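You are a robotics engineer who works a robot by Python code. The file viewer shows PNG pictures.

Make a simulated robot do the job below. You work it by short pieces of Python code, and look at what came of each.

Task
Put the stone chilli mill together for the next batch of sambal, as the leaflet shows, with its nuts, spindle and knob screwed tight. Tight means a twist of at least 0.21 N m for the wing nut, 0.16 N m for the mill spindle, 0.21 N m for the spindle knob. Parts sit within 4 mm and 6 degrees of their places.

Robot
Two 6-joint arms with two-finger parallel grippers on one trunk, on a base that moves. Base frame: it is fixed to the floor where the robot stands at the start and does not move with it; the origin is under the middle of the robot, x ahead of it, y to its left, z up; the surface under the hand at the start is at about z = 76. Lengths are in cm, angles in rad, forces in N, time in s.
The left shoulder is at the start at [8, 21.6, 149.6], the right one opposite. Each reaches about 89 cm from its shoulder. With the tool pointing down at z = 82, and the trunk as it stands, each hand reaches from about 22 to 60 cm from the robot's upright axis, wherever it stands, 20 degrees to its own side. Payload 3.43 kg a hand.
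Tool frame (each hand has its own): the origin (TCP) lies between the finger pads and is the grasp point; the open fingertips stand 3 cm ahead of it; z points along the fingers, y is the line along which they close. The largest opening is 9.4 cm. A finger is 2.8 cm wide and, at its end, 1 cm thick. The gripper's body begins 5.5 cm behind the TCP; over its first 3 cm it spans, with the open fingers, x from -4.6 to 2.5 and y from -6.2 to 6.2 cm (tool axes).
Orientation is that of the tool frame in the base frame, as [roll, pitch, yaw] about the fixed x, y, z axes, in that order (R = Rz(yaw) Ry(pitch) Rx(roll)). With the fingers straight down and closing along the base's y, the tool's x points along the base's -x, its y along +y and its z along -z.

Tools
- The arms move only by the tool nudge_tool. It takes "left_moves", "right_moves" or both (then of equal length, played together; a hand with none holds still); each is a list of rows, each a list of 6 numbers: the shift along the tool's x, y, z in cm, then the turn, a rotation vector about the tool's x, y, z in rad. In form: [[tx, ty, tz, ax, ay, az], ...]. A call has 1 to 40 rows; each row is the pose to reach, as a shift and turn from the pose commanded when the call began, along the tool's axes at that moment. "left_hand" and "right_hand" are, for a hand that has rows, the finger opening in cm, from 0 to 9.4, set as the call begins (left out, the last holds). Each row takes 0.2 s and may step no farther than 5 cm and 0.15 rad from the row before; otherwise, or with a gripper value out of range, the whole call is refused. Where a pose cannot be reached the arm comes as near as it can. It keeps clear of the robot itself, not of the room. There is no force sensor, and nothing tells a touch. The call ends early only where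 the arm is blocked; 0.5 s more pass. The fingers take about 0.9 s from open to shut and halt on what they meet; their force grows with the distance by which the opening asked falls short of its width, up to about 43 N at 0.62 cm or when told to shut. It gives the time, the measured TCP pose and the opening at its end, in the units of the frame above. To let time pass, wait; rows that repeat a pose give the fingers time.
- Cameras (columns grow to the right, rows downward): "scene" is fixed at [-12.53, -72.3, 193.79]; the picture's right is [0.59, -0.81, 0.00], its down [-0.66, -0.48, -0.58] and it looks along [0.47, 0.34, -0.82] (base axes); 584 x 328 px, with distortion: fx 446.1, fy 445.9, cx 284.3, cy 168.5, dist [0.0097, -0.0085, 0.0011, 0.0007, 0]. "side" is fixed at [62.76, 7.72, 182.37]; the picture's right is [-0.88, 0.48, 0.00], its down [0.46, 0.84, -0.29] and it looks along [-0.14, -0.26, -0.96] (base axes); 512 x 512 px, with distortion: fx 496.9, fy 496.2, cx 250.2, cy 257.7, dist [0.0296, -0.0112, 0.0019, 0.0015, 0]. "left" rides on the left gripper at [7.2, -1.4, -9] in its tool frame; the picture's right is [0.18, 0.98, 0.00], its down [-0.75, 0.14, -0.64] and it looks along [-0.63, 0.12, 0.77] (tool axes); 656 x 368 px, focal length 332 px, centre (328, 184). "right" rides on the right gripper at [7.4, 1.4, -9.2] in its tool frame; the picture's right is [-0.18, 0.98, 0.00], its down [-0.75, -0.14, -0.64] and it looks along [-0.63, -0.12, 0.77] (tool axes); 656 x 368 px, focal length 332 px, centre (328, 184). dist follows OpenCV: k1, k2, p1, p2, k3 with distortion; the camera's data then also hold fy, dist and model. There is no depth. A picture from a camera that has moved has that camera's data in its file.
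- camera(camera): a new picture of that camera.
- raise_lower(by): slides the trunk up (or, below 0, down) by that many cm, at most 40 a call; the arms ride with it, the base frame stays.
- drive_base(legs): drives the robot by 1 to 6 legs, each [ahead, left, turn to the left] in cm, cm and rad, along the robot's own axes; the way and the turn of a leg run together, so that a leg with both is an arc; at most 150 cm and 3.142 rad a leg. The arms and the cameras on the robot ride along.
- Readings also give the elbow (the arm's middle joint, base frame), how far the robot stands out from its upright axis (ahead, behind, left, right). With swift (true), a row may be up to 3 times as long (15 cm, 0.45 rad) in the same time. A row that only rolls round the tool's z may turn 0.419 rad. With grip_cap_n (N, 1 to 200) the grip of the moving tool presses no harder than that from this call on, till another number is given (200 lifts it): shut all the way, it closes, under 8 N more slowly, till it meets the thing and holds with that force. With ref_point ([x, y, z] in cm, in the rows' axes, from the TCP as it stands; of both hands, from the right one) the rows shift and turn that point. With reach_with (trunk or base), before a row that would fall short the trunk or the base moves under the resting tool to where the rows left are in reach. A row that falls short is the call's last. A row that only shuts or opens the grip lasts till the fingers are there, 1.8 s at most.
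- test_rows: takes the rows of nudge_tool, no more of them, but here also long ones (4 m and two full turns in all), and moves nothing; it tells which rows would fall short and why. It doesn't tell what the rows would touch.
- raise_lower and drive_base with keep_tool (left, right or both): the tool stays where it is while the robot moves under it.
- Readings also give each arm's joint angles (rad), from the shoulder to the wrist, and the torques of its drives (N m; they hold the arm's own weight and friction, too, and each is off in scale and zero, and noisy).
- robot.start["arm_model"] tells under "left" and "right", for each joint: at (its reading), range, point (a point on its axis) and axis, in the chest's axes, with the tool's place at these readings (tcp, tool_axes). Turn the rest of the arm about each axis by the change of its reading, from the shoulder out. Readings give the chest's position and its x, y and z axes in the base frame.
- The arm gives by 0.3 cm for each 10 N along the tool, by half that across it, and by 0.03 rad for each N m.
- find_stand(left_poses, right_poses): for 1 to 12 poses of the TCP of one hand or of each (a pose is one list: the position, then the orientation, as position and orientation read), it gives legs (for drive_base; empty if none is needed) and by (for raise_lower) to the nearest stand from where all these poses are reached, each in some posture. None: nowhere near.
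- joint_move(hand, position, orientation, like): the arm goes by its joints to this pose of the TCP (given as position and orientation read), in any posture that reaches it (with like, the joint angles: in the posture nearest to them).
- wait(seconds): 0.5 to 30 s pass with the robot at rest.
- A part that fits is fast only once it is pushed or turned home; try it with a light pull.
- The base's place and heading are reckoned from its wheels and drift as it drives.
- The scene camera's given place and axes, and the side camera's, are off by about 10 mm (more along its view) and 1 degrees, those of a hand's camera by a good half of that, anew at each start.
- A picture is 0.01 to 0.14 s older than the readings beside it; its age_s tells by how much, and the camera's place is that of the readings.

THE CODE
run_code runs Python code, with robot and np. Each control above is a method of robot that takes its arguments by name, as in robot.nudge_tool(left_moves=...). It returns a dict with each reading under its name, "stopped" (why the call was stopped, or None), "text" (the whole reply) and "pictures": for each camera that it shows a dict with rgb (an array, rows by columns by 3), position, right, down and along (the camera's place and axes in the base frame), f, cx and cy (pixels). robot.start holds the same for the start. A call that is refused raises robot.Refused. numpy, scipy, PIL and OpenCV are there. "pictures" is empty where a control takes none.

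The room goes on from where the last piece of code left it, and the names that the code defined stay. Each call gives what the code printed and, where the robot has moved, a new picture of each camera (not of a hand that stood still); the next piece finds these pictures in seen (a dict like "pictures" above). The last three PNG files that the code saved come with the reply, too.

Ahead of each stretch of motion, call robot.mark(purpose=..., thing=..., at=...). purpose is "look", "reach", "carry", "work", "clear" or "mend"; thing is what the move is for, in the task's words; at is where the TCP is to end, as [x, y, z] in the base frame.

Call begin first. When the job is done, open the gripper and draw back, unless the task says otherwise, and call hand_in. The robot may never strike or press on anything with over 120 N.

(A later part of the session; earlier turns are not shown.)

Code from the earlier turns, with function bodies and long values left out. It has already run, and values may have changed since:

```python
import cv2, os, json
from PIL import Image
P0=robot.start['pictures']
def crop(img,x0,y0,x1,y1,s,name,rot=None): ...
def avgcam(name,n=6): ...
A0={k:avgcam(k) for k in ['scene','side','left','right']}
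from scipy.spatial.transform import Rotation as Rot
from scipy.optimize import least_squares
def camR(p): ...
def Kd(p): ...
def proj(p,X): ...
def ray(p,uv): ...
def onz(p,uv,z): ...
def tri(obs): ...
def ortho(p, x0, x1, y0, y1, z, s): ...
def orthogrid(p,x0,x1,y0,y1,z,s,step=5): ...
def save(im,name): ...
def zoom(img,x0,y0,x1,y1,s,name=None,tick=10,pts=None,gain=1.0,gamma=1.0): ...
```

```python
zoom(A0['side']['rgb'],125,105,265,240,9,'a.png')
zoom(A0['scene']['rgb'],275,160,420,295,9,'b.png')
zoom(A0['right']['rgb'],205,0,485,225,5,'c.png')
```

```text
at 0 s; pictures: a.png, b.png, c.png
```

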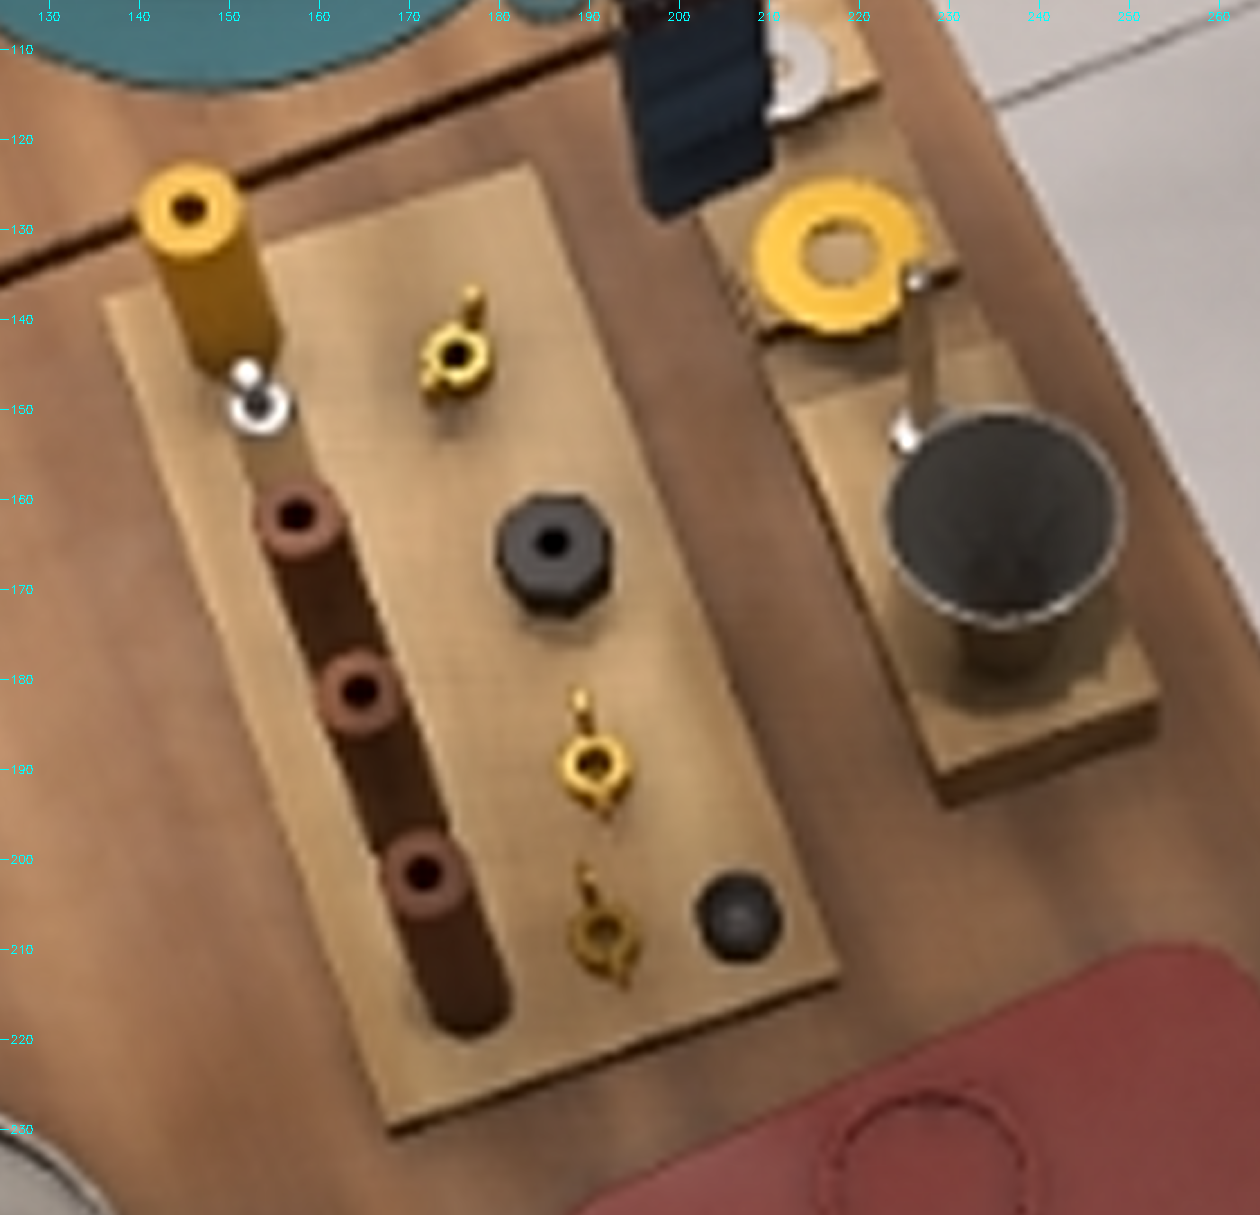

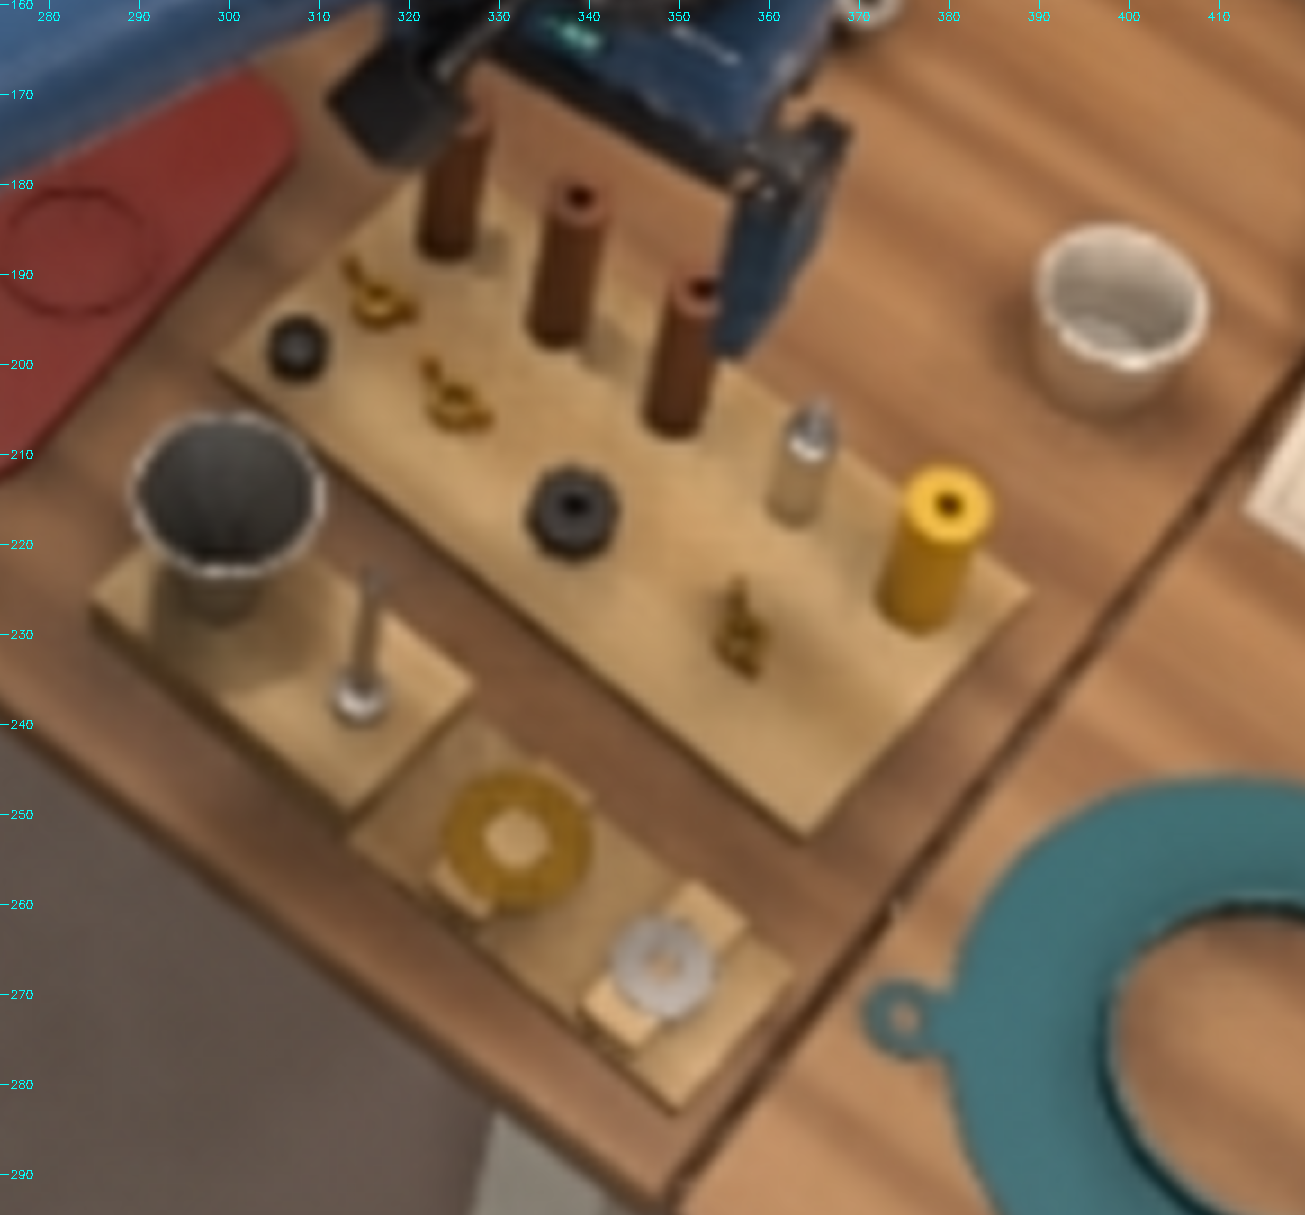

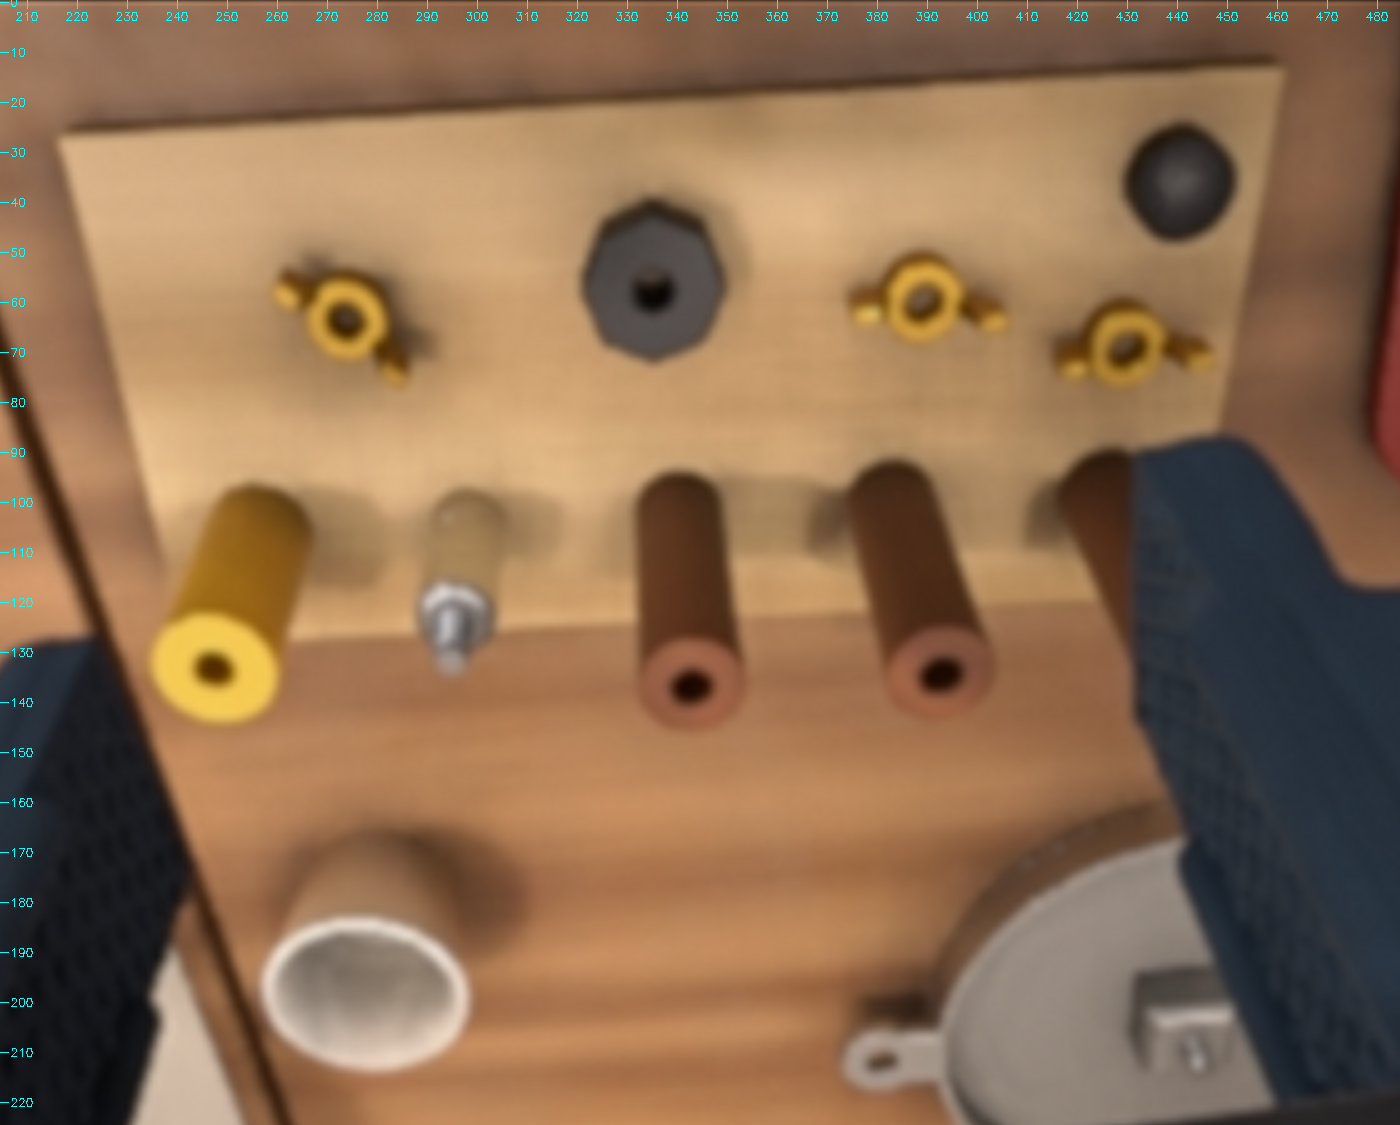

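```python
zoom(A0['side']['rgb'],60,135,290,305,6,'a.png')
zoom(A0['scene']['rgb'],120,0,340,160,6,'b.png')
zoom(A0['right']['rgb'],470,0,656,200,6,'c.png')
```

```text
at 0 s; pictures: a.png, b.png, c.png
```

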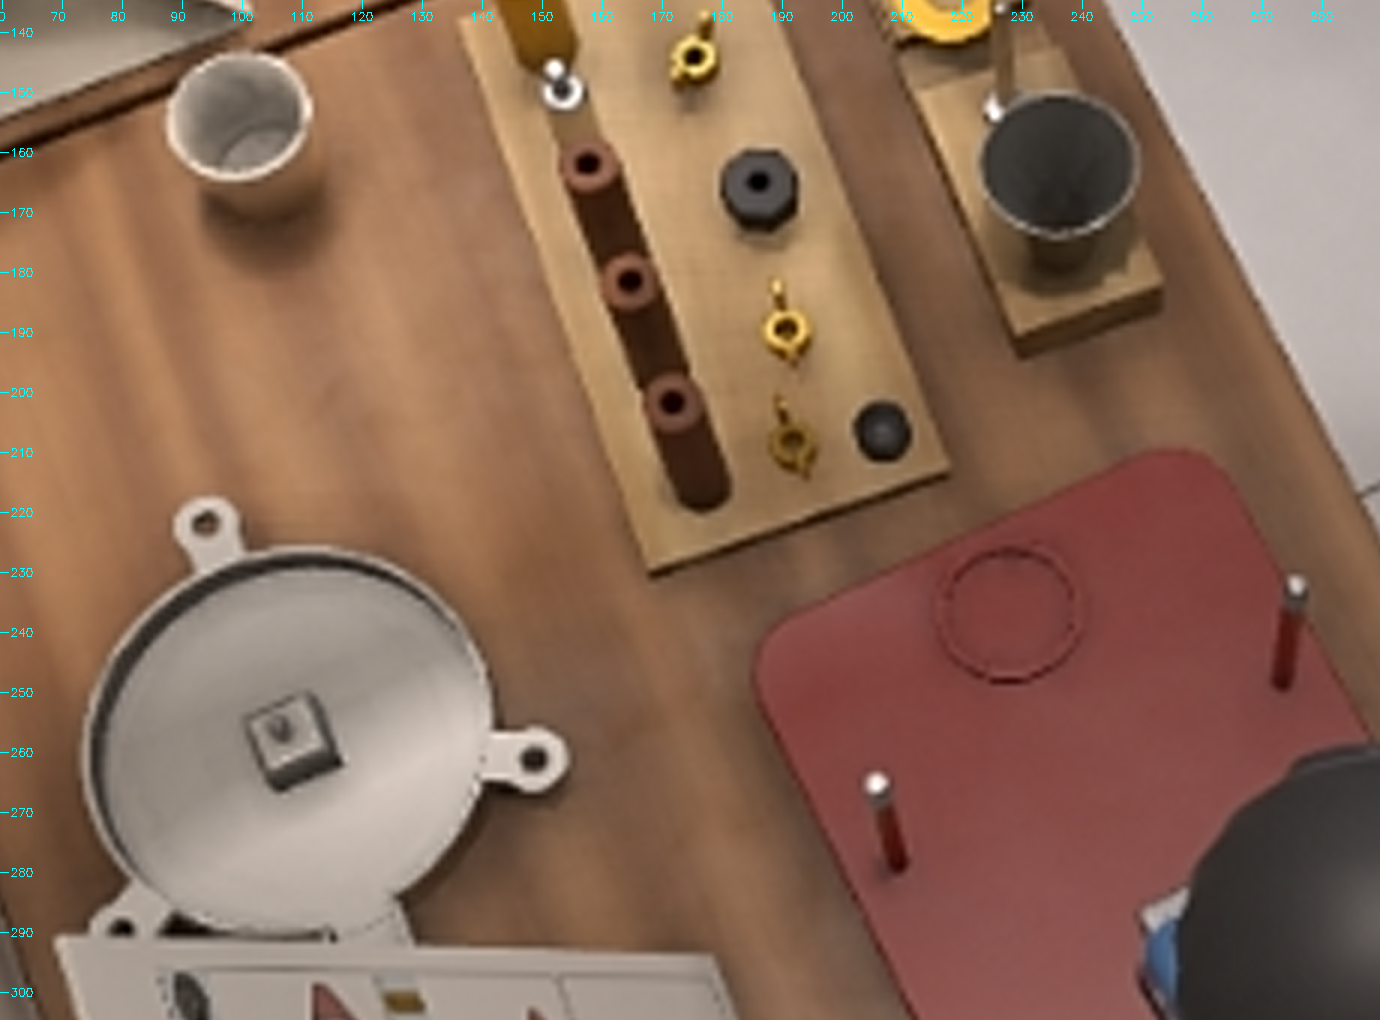

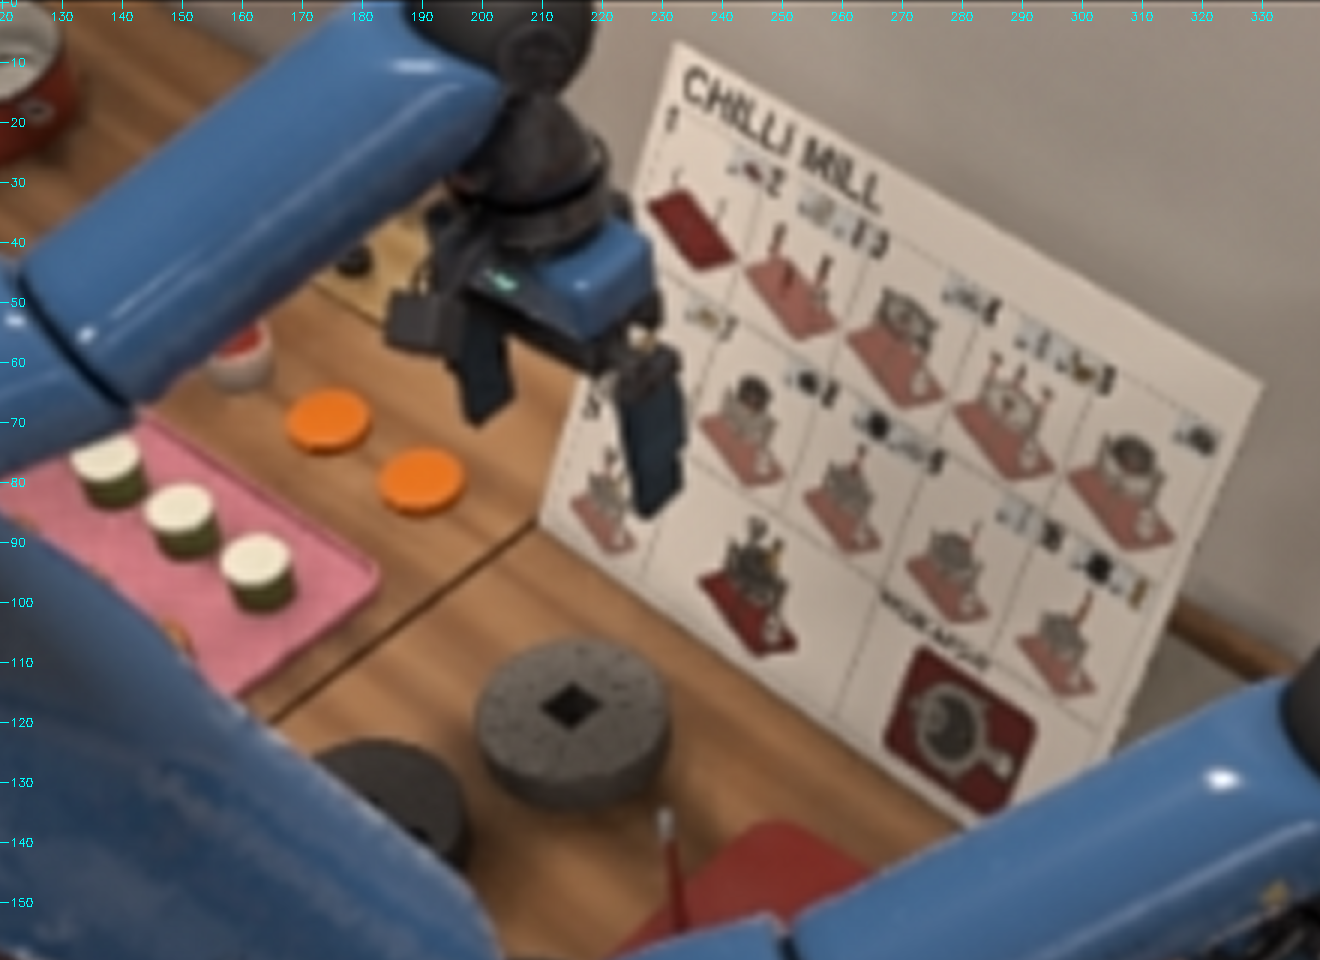

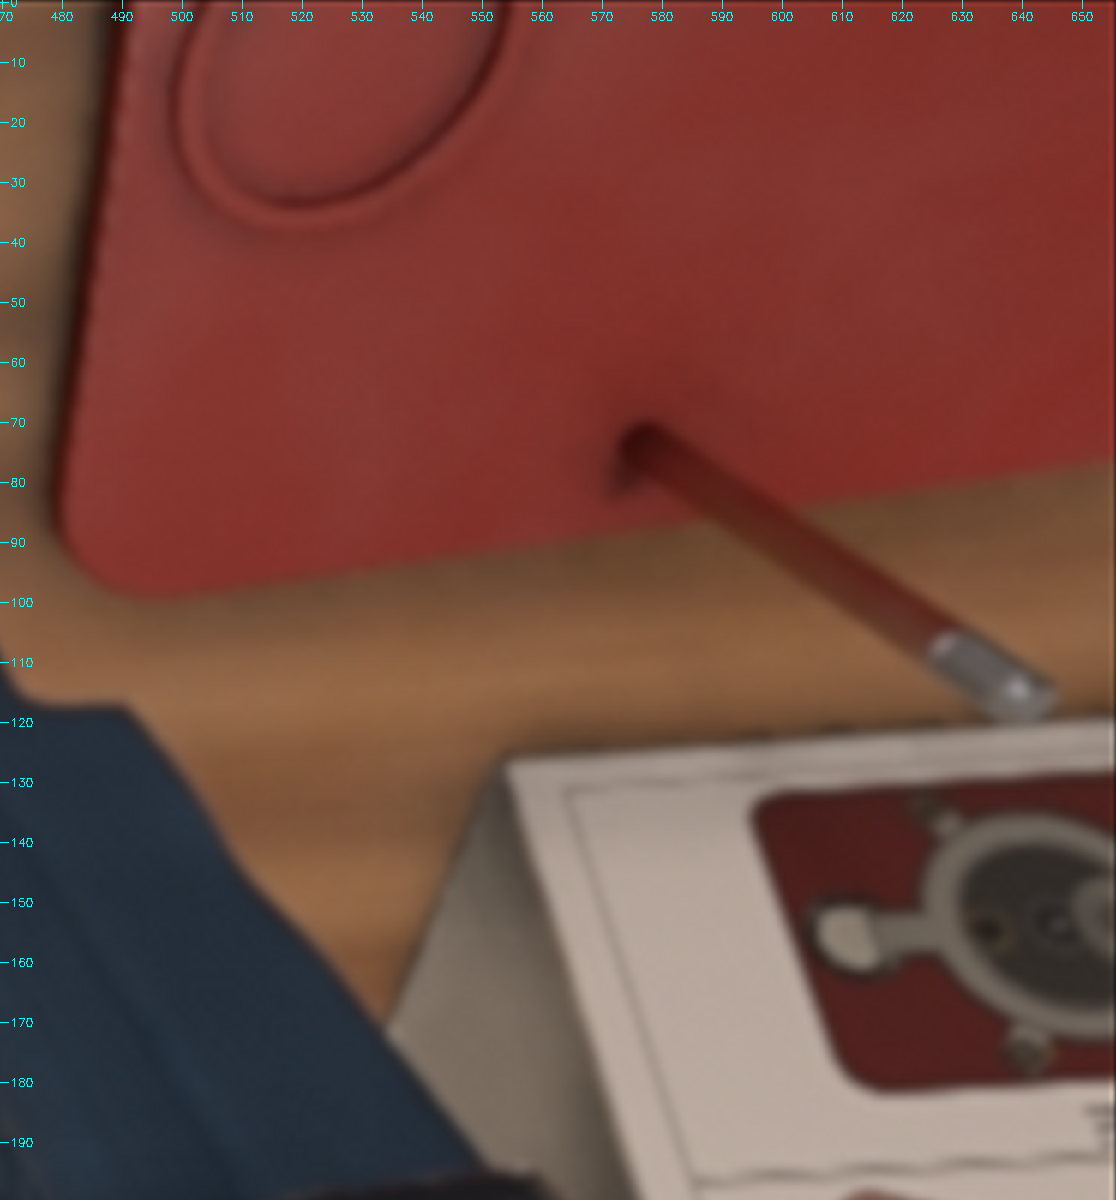

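```python
def Z(x0,y0,s): return lambda X,Y:(x0+(X+.5)/s-.5,y0+(Y+.5)/s-.5)
VIEWS={}; OBS=[]
for k in A0: VIEWS[k+'0']=dict(A0[k],cam=k)
def add(view,z,**kw):
    for n,xy in kw.items(): OBS.append((view,n,np.array(z(*xy))))
add('side0',Z(125,105,9),handle=(188,209),slC=(297,515),slB=(361,691),slA=(424,874),knob=(553,541),nut3=(456,355),nut2=(593,763),nut1=(603,932),bFR=(102,299),bNR=(530,164),bNL=(842,974),bFL=(388,1127),spin=(246,373),brass=(839,254),hop=(1004,516),pin=(915,279))
add('scene0',Z(275,160,9),handle=(948,504),slC=(703,290),slB=(580,197),knob=(574,505),bFR=(1033,591),bNR=(805,835),bNL=(215,364),cup=(1122,296),brass=(517,838),hop=(228,494),pin=(374,574),spin=(818,409))
add('right0',Z(205,0,5),handle=(213,668),slC=(691,687),slB=(941,675),knob=(653,289),nut3=(347,319),nut2=(924,302),nut1=(1127,348),bNR=(58,138),bNL=(1286,67),spin=(451,661),cup=(366,994),lugR=(881,1061),stud=(1198,1059))
add('side0',Z(60,135,6),cup=(239,117),lugR=(206,522),lugN=(535,759),lugF=(122,930),stud=(279,728),postF=(877,783),postN=(1297,583),lfTR=(55,937),lfBR=(716,956),ring=(1008,612))
add('scene0',Z(120,0,6),lfTR=(1266,385),lfBL=(537,524),sq1=(571,683),sq2=(600,706),sq3=(571,730),sq4=(540,706),postL=(664,815),or1=(421,479),or2=(328,419))
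add('right0',Z(470,0,6),lfBR=(505,763),postF=(1027,700))
add('left0',Z(0,0,6),postF=(627,192),lugN=(483,469),lugF=(615,1036),stud=(301,772),lfBR=(951,400),bFL=(120,56))
add('left0',Z(320,0,8),sq3=(519,352),sq4=(692,402),sq1=(617,580),sq2=(449,531))
add('side0',Z(230,340,9),sq3=(411,448),sq4=(458,564),sq1=(345,614),sq2=(295,496))
add('left0',lambda x,y:(x,y),lfTR=(62,317),or1=(504,142),or2=(552,153))
add('scene0',Z(220,120,6),lugR=(909,238),ring=(383,408))
COR={k:np.zeros(6) for k in A0}
def corr(p,c=None):
    if c is None: c=COR[p['cam']]
    q=dict(p); R=camR(p); U,S,Vt=np.linalg.svd(R); R=U@Vt
    q['position']=np.array(p['position'])+c[:3]@R
    R2=Rot.from_rotvec(c[3:]).as_matrix().T@R
    q['right'],q['down'],q['along']=R2; return q
def BA(verbose=True):
    names=sorted({o[1] for o in OBS}); names=[n for n in names if sum(o[1]==n for o in OBS)>1]
    X0=np.array([tri([(corr(VIEWS[v]),uv) for v,m,uv in OBS if m==n])[0] for n in names])
    cams=list(COR); ob=[o for o in OBS if o[1] in names]
    def f(x):
        C={k:x[6*i:6*i+6] for i,k in enumerate(cams)}; X=x[24:].reshape(-1,3); V={v:corr(VIEWS[v],C[VIEWS[v]['cam']]) for v in {o[0] for o in ob}}
        r=[(proj(V[v],X[names.index(n)])[0]-uv)/0.35 for v,n,uv in ob]
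        for k in cams:
            s=(1.0,.017) if k in('scene','side') else (.4,.008)
            r.append(C[k]/np.array([s[0]]*3+[s[1]]*3))
        return np.concatenate(r)
    s=least_squares(f,np.r_[np.concatenate([COR[k] for k in cams]),X0.ravel()],loss='soft_l1',f_scale=2)
    for i,k in enumerate(cams): COR[k]=s.x[6*i:6*i+6]
    X=dict(zip(names,s.x[24:].reshape(-1,3))); r=s.fun[:2*len(ob)].reshape(-1,2)*.35
    if verbose:
        for k in cams: print(k,COR[k][:3],np.degrees(COR[k][3:]))
        for n in names: print(n,X[n],[(o[0],np.round(e,1).tolist()) for o,e in zip(ob,r) if o[1]==n and np.abs(e).max()>.5])
        print('rms',r.std())
    return X
X=BA()
for k in ['left','right']: print(A0[k]['position'],P0[k]['position'])
```

```text
scene [0.48 0.07 0.42] [ 0.13  0.26 -0.23]
side [-0.71  2.53  0.38] [ 0.93 -0.05 -0.68]
left [ 0.15 -0.17 -0.1 ] [-0.25  0.29  0.55]
right [-0.22  0.14 -0.18] [-0.36 -0.06  0.11]
bFL [ 61.52 -35.91  73.94] []
bFR [ 58.08 -61.24  74.4 ] []
bNL [ 49.4  -34.13  74.24] []
bNR [ 45.97 -59.61  74.42] []
brass [ 39.98 -52.41  75.48] []
cup [ 67.56 -58.69  78.29] []
handle [ 55.4  -58.26  80.95] []
hop [ 41.38 -39.87  82.38] []
knob [ 50.71 -47.7   76.47] []
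lfBR [ 65.88 -21.08  73.68] []
lfTR [ 81.43 -22.64 100.39] []
lugF [ 84.46 -31.64  75.25] []
lugN [ 68.49 -30.55  75.21] []
lugR [ 75.49 -44.89  75.67] []
nut1 [ 54.35 -37.57  75.34] []
nut2 [ 52.47 -41.96  75.38] []
nut3 [ 50.45 -54.48  75.47] []
or1 [68.1  29.2  75.03] []
or2 [68.93 38.14 74.54] []
pin [ 40.75 -45.69  84.44] []
postF [ 58.28 -20.75  84.74] []
ring [ 50.14 -27.76  74.39] []
slB [ 57.46 -42.94  82.52] []
slC [ 56.81 -48.06  82.49] []
spin [ 56.1  -53.13  81.05] []
sq1 [60.16  9.45 76.19] []
sq2 [59.91  6.67 76.11] [('scene0', [0.9, -0.2])]
sq3 [57.11  6.95 76.18] []
sq4 [57.36  9.71 76.2 ] [('scene0', [-0.5, 0.2])]
stud [ 76.06 -35.64  76.8 ] [('side0', [0.3, -0.7])]
rms 0.16404683108786985
[ 45.98  -2.52 117.38] [ 45.98  -2.52 117.38]
[ 38.37 -45.93 111.76] [ 38.37 -45.93 111.76]
at 0 s; pictures: none, as the robot has not moved
```

```python
AM=robot.start['arm_model']
def fk(h,q,full=False):
    m=AM[h]; R=np.eye(3); t=np.zeros(3); pts=[]; axs=[]
    for i in range(7):
        a=np.array(m['axis'][i],float); p=np.array(m['point'][i],float)
        pts.append(R@p+t); 
        if np.linalg.norm(a)<.5: axs.append(np.zeros(3)); continue
        a/=np.linalg.norm(a); axs.append(R@a)
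        Ri=Rot.from_rotvec(a*(q[i]-m['at'][i])).as_matrix()
        t=t+R@(p-Ri@p); R=R@Ri
    P=R@np.array(m['tcp'])+t; Rt=R@np.array(m['tool_axes']).T
    return (P,Rt,np.array(pts),np.array(axs)) if full else (P,Rt)
def ik(h,P,R,q0=None,it=60):
    q=np.array(AM[h]['at'] if q0 is None else q0,float); rg=np.array(AM[h]['range'])
    for k in range(it):
        p,r,pts,ax=fk(h,q,True); e=np.r_[P-p,30*Rot.from_matrix(R@r.T).as_rotvec()]
        if np.linalg.norm(e)<1e-3: break
        J=np.r_[np.cross(ax,p-pts).T,30*ax.T]
        dq=J.T@np.linalg.solve(J@J.T+0.5*np.eye(6),e); dq*=min(1,.4/max(np.abs(dq).max(),1e-9)); q=np.clip(q+dq,rg[:,0],rg[:,1])
    return q,np.linalg.norm(e)
RD=np.diag([-1.,1,-1])
def Rz(a): return Rot.from_rotvec([0,0,a]).as_matrix()
def down(yaw_deg=0,tilt_deg=0):
    # tilt>0: the hand leans back toward its camera side, fingertips point away from the camera
    return Rz(np.radians(yaw_deg))@RD@Rot.from_rotvec([0,-np.radians(tilt_deg),0]).as_matrix()
print(down(0,30))
def twohand(c,az,tilt,z):
    out=[]
    for h,a in(('left',az+90),('right',az-90)):
        u=np.array([np.cos(np.radians(a)),np.sin(np.radians(a)),0]); R=down(a-180,tilt)
        tip=np.array([c[0],c[1],z])+u*4.4; out.append((h,tip-R@np.array([-1.4,0,3]),R))
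    return out
T=[('right',[76.1,-35.6,77.5],down(90)),('right',[73,-35.6,92],down(90)),('right',[67.6,-58.7,78],down(0)),('right',[58,-38,82],down(0)),('right',[58.3,-20.7,95],down(0)),('right',[50.5,-6,95],down(0)),('right',[41.5,-20,95],down(0)),('right',[41.5,-20,82],down(0)),('right',[38.5,-58,78],down(0)),('right',[41,-40,82],down(0)),('right',[41,-40,97],down(0)),('right',[50,-19,106],down(0))]
for c,z in(((58.6,8.2),75),((45.5,12),75),((50,-15.6),84),((50,-15.6),93)): T+=twohand(c,0,20,z)
for bx,by,cz in[(12,-10,135),(14,-12,140),(12,-14,132),(16,-12,142),(10,-12,130)]:
    print('base',bx,by,cz); s=''
    for h,P,R in T:
        q,e=ik(h,np.array(P)-[bx,by,cz],R); el=fk(h,q,True)[2][3]+[bx,by,cz]
        if e>.05 or abs(q[5])>1.9 or q[3]<.35 or q[3]>2.45 or el[2]<100: print('  ',h,np.array(P),q,round(e,2),el)
```

```text
[[-0.87  0.    0.5 ]
 [ 0.    1.    0.  ]
 [-0.5   0.   -0.87]]
base 12 -10 135
   right [ 58 -38  82] [ 0.17  0.09  0.    1.7   0.   -1.79 -0.17] 0.0 [ 26.64 -32.69  99.23]
   right [ 58.3 -20.7  95. ] [-0.28  0.23  0.    1.96  0.   -2.01  0.28] 6.48 [ 31.25 -28.36 100.53]
   right [50.5 -6.  95. ] [-0.7   0.23  0.    1.96  0.   -2.01  0.7 ] 6.49 [ 28.95 -24.04 100.53]
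   right [ 41.5 -20.   95. ] [-0.49 -0.17  0.    2.43  0.   -2.01  0.49] 9.4 [ 17.82 -32.71  98.68]
   right [ 41.5 -20.   82. ] [-0.49 -0.31  0.    2.09  0.   -1.79  0.49] 0.0 [ 13.47 -35.04  99.35]
   right [ 38.5 -58.   78. ] [ 0.96 -0.09  0.    1.78 -0.   -1.68 -0.96] 0.0 [ 20.15 -31.81  98.6 ]
   right [ 41 -40  82] [ 0.38 -0.36  0.    2.13  0.   -1.77 -0.38] 0.0 [ 11.44 -28.13  99.77]
   right [ 41 -40  97] [ 0.38 -0.17  0.    2.54  0.   -2.01 -0.38] 13.05 [ 17.62 -30.61  98.68]
   right [ 50 -19 106] [-0.4   0.41  0.    2.55  0.   -2.01  0.4 ] 34.42 [ 36.31 -24.73 103.19]
   left [58.6  14.94 77.34] [ 0.26  0.12  0.    1.47  0.34 -1.68 -1.81] 0.0 [27.85 13.7  99.51]
   left [45.5  18.74 77.34] [ 0.51 -0.18  0.    1.8   0.31 -1.79 -2.04] 0.0 [17.61 10.27 98.68]
   right [45.5   5.26 77.34] [-0.86  0.1   0.    1.5   0.23 -1.34 -0.73] 0.0 [ 24.78 -25.95  99.35]
   left [50.   -8.86 86.34] [-0.42 -0.06  0.    1.96  0.32 -1.75 -1.07] 0.0 [21.51 10.89 98.62]
   right [ 50.   -22.34  86.34] [-0.07 -0.13  0.    2.04  0.36 -1.86 -1.38] 0.0 [ 18.88 -31.63  98.61]
   left [50.   -8.86 95.34] [-0.42  0.04  0.    2.16  0.36 -2.01 -0.97] 0.67 [24.56  9.53 98.93]
   right [ 50.   -22.34  95.34] [-0.07 -0.03  0.    2.25  0.42 -2.01 -1.26] 5.09 [ 22.43 -31.38  98.68]
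base 14 -12 140
   right [ 76.1 -35.6  77.5] [ 0.04  0.83  0.    0.18  0.   -1.   -1.61] 0.15 [ 51.14 -34.66 118.25]
   right [ 58.3 -20.7  95. ] [-0.34  0.13  0.    1.9   0.   -2.01  0.34] 1.02 [ 29.97 -30.72 104.6 ]
   right [50.5 -6.  95. ] [-0.77  0.16  0.    1.86  0.   -2.01  0.77] 0.7 [ 28.82 -26.94 104.86]
   right [ 41.5 -20.   95. ] [-0.61 -0.27  0.    2.32  0.   -2.01  0.61] 1.63 [ 16.97 -37.02 104.11]
   right [ 41 -40  97] [ 0.33 -0.36  0.    2.46  0.   -2.01 -0.33] 3.35 [ 13.25 -30.6  104.77]
   right [ 50 -19 106] [-0.48  0.17  0.    2.38  0.   -2.01  0.48] 19.88 [ 30.69 -29.03 104.95]
   right [ 50.   -22.34  95.34] [-0.15 -0.15  0.    2.19  0.37 -1.96 -1.27] 0.0 [ 20.3  -33.81 103.63]
base 12 -14 132
   right [ 73.  -35.6  92. ] [ 0.    0.56  0.    1.42  0.   -1.98 -1.57] 0.0 [ 42.37 -35.58 103.3 ]
   right [ 58 -38  82] [ 0.06  0.08  0.    1.8   0.   -1.88 -0.06] 0.0 [ 26.72 -35.99  96.23]
   right [ 58.3 -20.7  95. ] [-0.37  0.3   0.    1.97  0.   -2.01  0.37] 9.64 [ 33.34 -30.38  98.54]
   right [50.5 -6.  95. ] [-0.77  0.33  0.    1.92  0.   -2.01  0.77] 8.86 [ 31.02 -24.86  99.  ]
   right [ 41.5 -20.   95. ] [-0.63 -0.03  0.    2.46  0.   -2.01  0.63] 15.21 [ 21.95 -34.13  95.68]
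   right [ 41.5 -20.   82. ] [-0.63 -0.23  0.    2.13  0.   -1.89  0.63] 0.0 [ 16.15 -38.31  95.9 ]
   right [ 38.5 -58.   78. ] [ 0.88 -0.18  0.    1.95 -0.   -1.77 -0.88] 0.0 [ 18.22 -33.44  95.7 ]
   right [ 41 -40  82] [ 0.21 -0.38  0.    2.24  0.   -1.86 -0.21] 0.0 [ 10.19 -33.49  96.99]
   right [ 41 -40  97] [ 0.21 -0.12  0.    2.57  0.   -2.01 -0.21] 16.61 [ 19.4  -35.43  95.6 ]
   right [ 50 -19 106] [-0.6   0.59  0.    2.57 -0.38 -2.01  0.22] 41.78 [ 39.15 -22.49 103.95]
   left [58.6  14.94 77.34] [ 0.36  0.15  0.    1.53  0.33 -1.79 -1.87] 0.0 [28.63 10.81 96.78]
   right [58.6   1.46 77.34] [-0.66  0.39  0.    1.2   0.28 -1.37 -0.94] 0.0 [ 33.48 -25.06  99.86]
   left [45.5  18.74 77.34] [ 0.62 -0.12  0.    1.84  0.3  -1.91 -2.12] 0.0 [19.47  7.22 95.59]
   right [45.5   5.26 77.34] [-0.92  0.19  0.    1.48  0.21 -1.39 -0.66] 0.0 [ 26.23 -27.26  97.11]
   left [50.   -8.86 86.34] [-0.3  -0.07  0.    2.08  0.35 -1.88 -1.14] 0.0 [21.02  7.25 95.6 ]
   right [ 50.   -22.34  86.34] [-0.2  -0.09  0.    2.1   0.36 -1.91 -1.23] 0.0 [ 20.26 -35.5   95.6 ]
   left [50.   -8.86 95.34] [-0.3   0.05  0.    2.26  0.41 -2.01 -1.01] 5.87 [25.29  5.93 96.02]
   right [ 50.   -22.34  95.34] [-0.2   0.03  0.    2.29  0.43 -2.01 -1.09] 7.27 [ 24.77 -34.59  95.93]
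base 16 -12 142
   right [ 76.1 -35.6  77.5] [ 0.04  0.71  0.    0.35  0.   -1.05 -1.61] 0.0 [ 50.33 -34.59 116.91]
   right [ 58.3 -20.7  95. ] [-0.36  0.07  0.    1.92  0.   -1.99  0.36] 0.0 [ 29.68 -31.42 106.11]
   right [50.5 -6.  95. ] [-0.8   0.11  0.    1.87  0.   -1.98  0.8 ] 0.0 [ 29.25 -28.07 106.4 ]
   right [ 41.5 -20.   95. ] [-0.66 -0.34  0.    2.31  0.   -1.97  0.66] 0.0 [ 17.21 -38.78 106.61]
   right [ 41 -40  97] [ 0.36 -0.44  0.    2.44  0.   -2.   -0.36] 0.0 [ 12.54 -29.23 107.7 ]
   right [ 50 -19 106] [-0.51  0.07  0.    2.39  0.   -2.01  0.51] 16.47 [ 29.5  -30.47 106.15]
base 10 -12 130
   right [ 73.  -35.6  92. ] [ 0.04  0.64  0.    1.35  0.   -1.99 -1.61] 0.0 [ 42.46 -34.47 103.08]
   right [ 58 -38  82] [ 0.11  0.16  0.    1.78  0.   -1.93 -0.11] 0.0 [ 27.16 -34.58  94.79]
   right [ 58.3 -20.7  95. ] [-0.31  0.37  0.    1.96  0.   -2.01  0.31] 11.48 [ 33.6  -28.58  97.5 ]
   right [50.5 -6.  95. ] [-0.7   0.37  0.    1.95  0.   -2.01  0.7 ] 11.28 [ 30.65 -22.82  97.61]
   right [ 41.5 -20.   95. ] [-0.52  0.04  0.    2.51  0.   -2.01  0.52] 19.74 [ 22.58 -30.9   93.99]
   right [ 41.5 -20.   82. ] [-0.52 -0.2   0.    2.16  0.   -1.96  0.52] 0.0 [ 14.85 -35.35  93.77]
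   right [ 38.5 -58.   78. ] [ 0.87 -0.09  0.    1.93 -0.   -1.84 -0.87] 0.0 [ 18.18 -33.8   93.6 ]
   right [ 41 -40  82] [ 0.27 -0.29  0.    2.24  0.   -1.95 -0.27] 0.0 [ 11.25 -31.67  94.27]
   right [ 41 -40  97] [ 0.27  0.04  0.    2.57  0.   -2.01 -0.27] 22.17 [ 22.77 -34.9   93.94]
   right [ 50 -19 106] [-0.63  0.67  0.    2.46 -0.93 -2.01 -0.3 ] 40.96 [ 38.56 -18.65 103.93]
   left [58.6  14.94 77.34] [ 0.3   0.19  0.    1.54  0.34 -1.82 -1.79] 0.0 [28.05 12.65 95.14]
   right [58.6   1.46 77.34] [-0.6   0.4   0.    1.25  0.29 -1.44 -0.98] 0.0 [ 32.3  -23.68  98.02]
   left [45.5  18.74 77.34] [ 0.53 -0.1   0.    1.88  0.32 -1.95 -2.01] 0.0 [18.06  9.63 93.59]
   right [45.5   5.26 77.34] [-0.86  0.18  0.    1.56  0.23 -1.47 -0.71] 0.0 [ 24.6  -25.9   95.03]
   left [50.   -8.86 86.34] [-0.34  0.02  0.    2.05  0.35 -1.92 -1.08] 0.0 [22.    8.14 93.84]
   right [ 50.   -22.34  86.34] [-0.13 -0.03  0.    2.1   0.38 -1.99 -1.27] 0.0 [ 20.58 -33.21  93.69]
   left [50.   -8.86 95.34] [-0.34  0.15  0.    2.22  0.41 -2.01 -0.96] 7.32 [26.59  6.55 94.75]
   right [ 50.   -22.34  95.34] [-0.12  0.12  0.    2.28  0.47 -2.01 -1.12] 10.58 [ 25.83 -32.61  94.47]
at 0 s; pictures: none, as the robot has not moved
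```

```python
zoom(A0['scene']['rgb'],0,130,380,328,3.6,'a.png',tick=20,gamma=0.65)
zoom(A0['side']['rgb'],290,120,512,430,4,'b.png',tick=20,gamma=0.75)
zoom(A0['left']['rgb'],120,80,540,300,3.3,'c.png',tick=20,gamma=0.6)
```

```text
at 0 s; pictures: a.png, b.png, c.png
```

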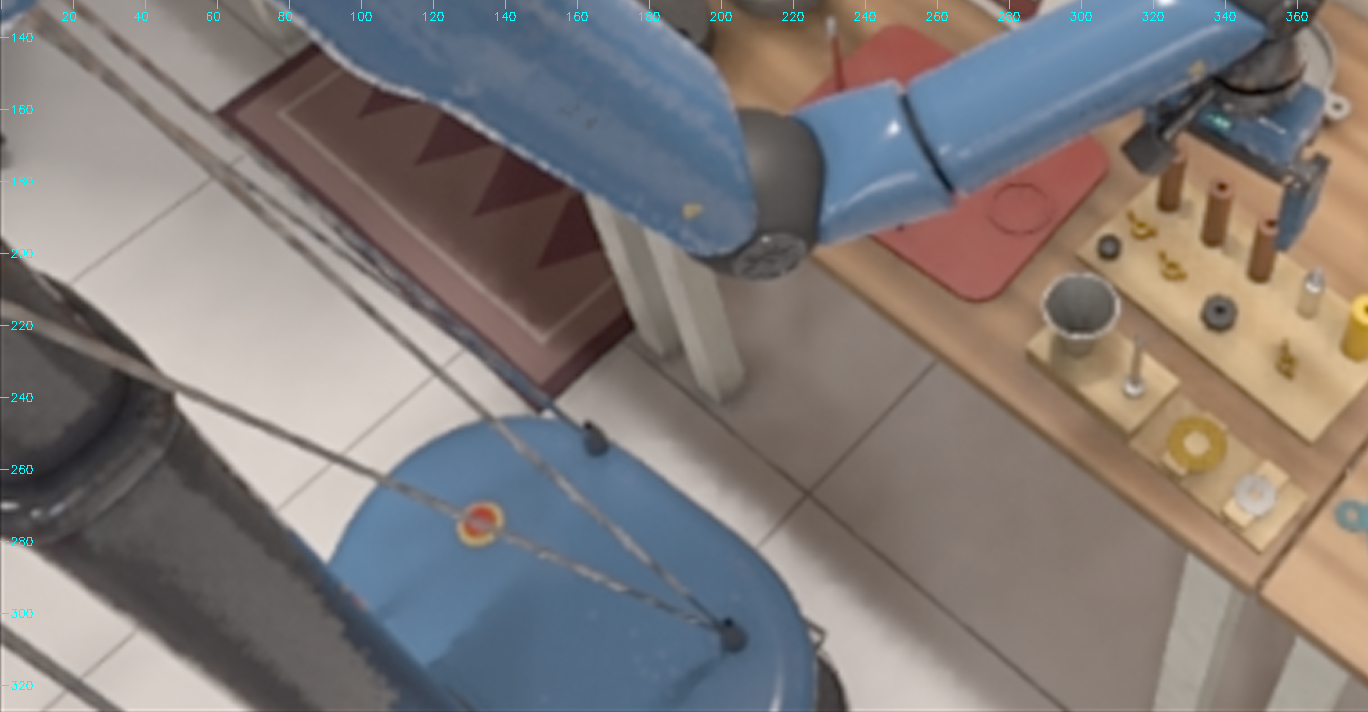

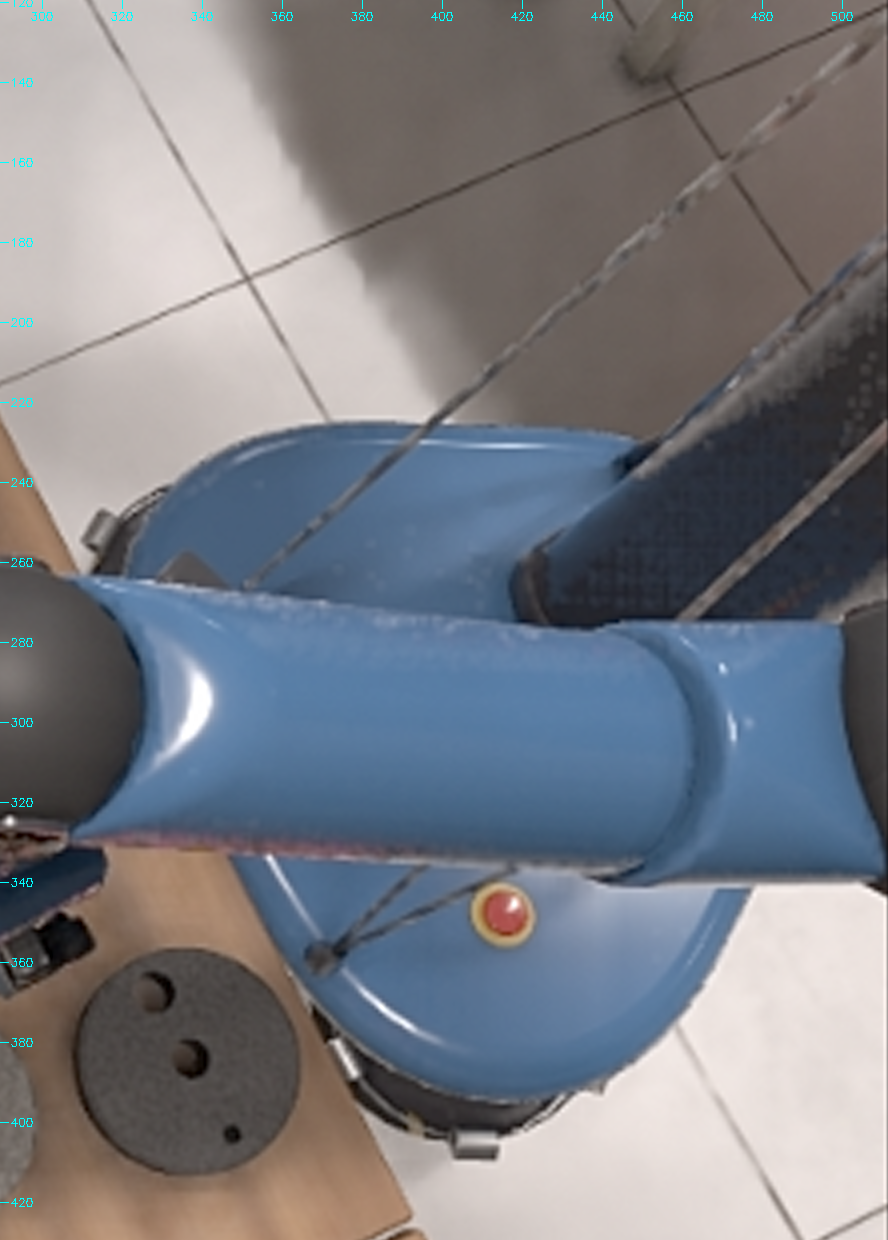

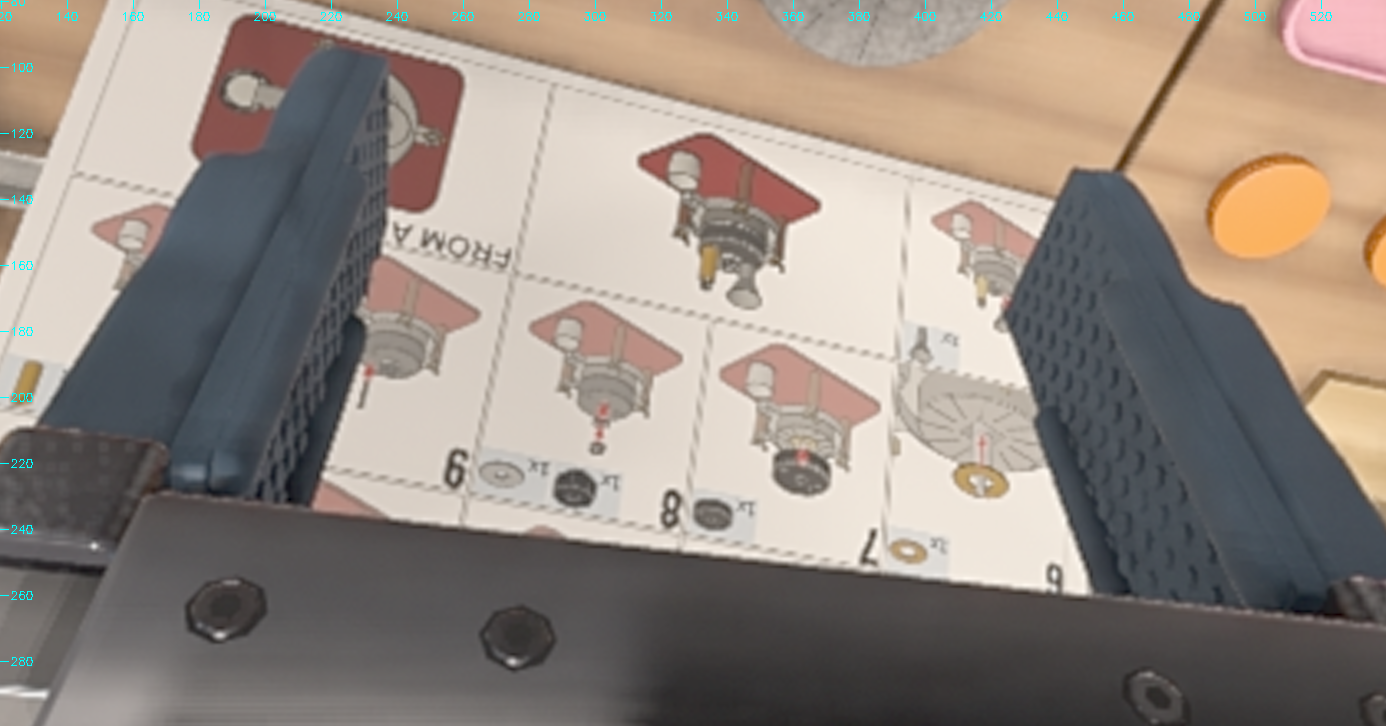

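```python
V={k:corr(VIEWS[k]) for k in VIEWS}
print('anchor',tri([(V['side0'],(370,359)),(V['scene0'],(165,251.5))]))
print('estop',tri([(V['side0'],(416,347.5)),(V['scene0'],(133,274.5))]))
print('legs',onz(V['scene0'],[(201,241),(206,235),(183,229)],0))
print('table edge',onz(V['side0'],[(392,423),(300,244),(227,105)],73.6))
print('base rim',onz(V['side0'],[(375,390),(312,255),(408,408),(380,225)],15))
NOM={'left':np.array([7.2,-1.4,-9.]),'right':np.array([7.4,1.4,-9.2])}
def pose(r,h): return np.array(r[h+'_position'],float),Rot.from_euler('xyz',r[h+'_orientation']).as_matrix()
def intool(p,P,R):
    q=dict(p); q['position']=R.T@(p['position']-P)
    for k in('right','down','along'): q[k]=R.T@p[k]
    return q
for h in('left','right'):
    P,R=pose(robot.start,h); t=intool(A0[h],P,R); print(h,t['position'],np.round(camR(t),4).tolist())
P,R=pose(robot.start,'left'); t=intool(V['left0'],P,R)
def onplane(p,uv,n,d):
    v=ray(p,uv); n=np.array(n,float); s=(d-p['position']@n)/(v@n); X=p['position']+v*s[:,None]; return X[0] if len(X)==1 else X
print(onplane(t,[(445.5,131),(424.5,175),(453,164),(492,265),(436,203),(458,265)],[0,1,0],4.7))
print(onplane(t,[(236.5,97.5),(236.5,150),(229,134),(194,230)],[0,1,0],-4.7))
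print(onplane(t,[(236.5,97.5),(220,94),(200,125),(181,128),(132,209)],[1,0,0],1.4))
print(onplane(t,[(445.5,131),(461,132),(481,169),(496,173),(539,240)],[1,0,0],1.4))
zoom(A0['right']['rgb'],90,70,590,300,2.8,'a.png',tick=20,gamma=0.5)
```

```text
anchor (array([22.79, 11.83, 23.94]), [[0.7, 0.2], [0.6, -0.0]])
estop (array([ 8.17, 15.43, 23.43]), [[0.1, 0.0], [0.1, -0.0]])
legs [[41.5  14.03  0.  ]
 [45.27 14.23  0.  ]
 [41.11 25.35  0.  ]]
table edge [[ 39.08  23.91  73.6 ]
 [ 36.2  -18.57  73.6 ]
 [ 33.87 -59.56  73.6 ]]
base rim [[ 24.51  20.86  15.  ]
 [ 19.13 -28.24  15.  ]
 [ 18.26  30.4   15.  ]
 [ -8.07 -26.57  15.  ]]
left [ 7.14 -1.41 -9.05] [[0.183, 0.9831, -0.0003], [-0.7535, 0.1402, -0.6423], [-0.6314, 0.1179, 0.7664]]
right [ 7.33  1.49 -9.02] [[-0.1825, 0.9832, 0.0009], [-0.7551, -0.1396, -0.6406], [-0.6297, -0.1176, 0.7679]]
[[ 1.36  4.7   2.48]
 [-0.94  4.7   2.5 ]
 [ 0.92  4.7   0.85]
 [ 0.54  4.7  -3.38]
 [-0.88  4.7   0.62]
 [-0.94  4.7  -2.32]]
[[-1.77 -4.7   8.5 ]
 [-5.45 -4.7   8.58]
 [-2.94 -4.7   6.5 ]
 [-3.42 -4.7   0.02]]
[[ 1.4  -3.52  2.42]
 [ 1.4  -4.13  2.49]
 [ 1.4  -4.22  0.23]
 [ 1.4  -4.7  -0.09]
 [ 1.4  -4.65 -3.61]]
[[ 1.4   4.66  2.41]
 [ 1.4   5.36  2.53]
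 [ 1.4   5.27  0.07]
 [ 1.4   5.79 -0.05]
 [ 1.4   5.8  -3.04]]
at 0 s; pictures: a.png
```

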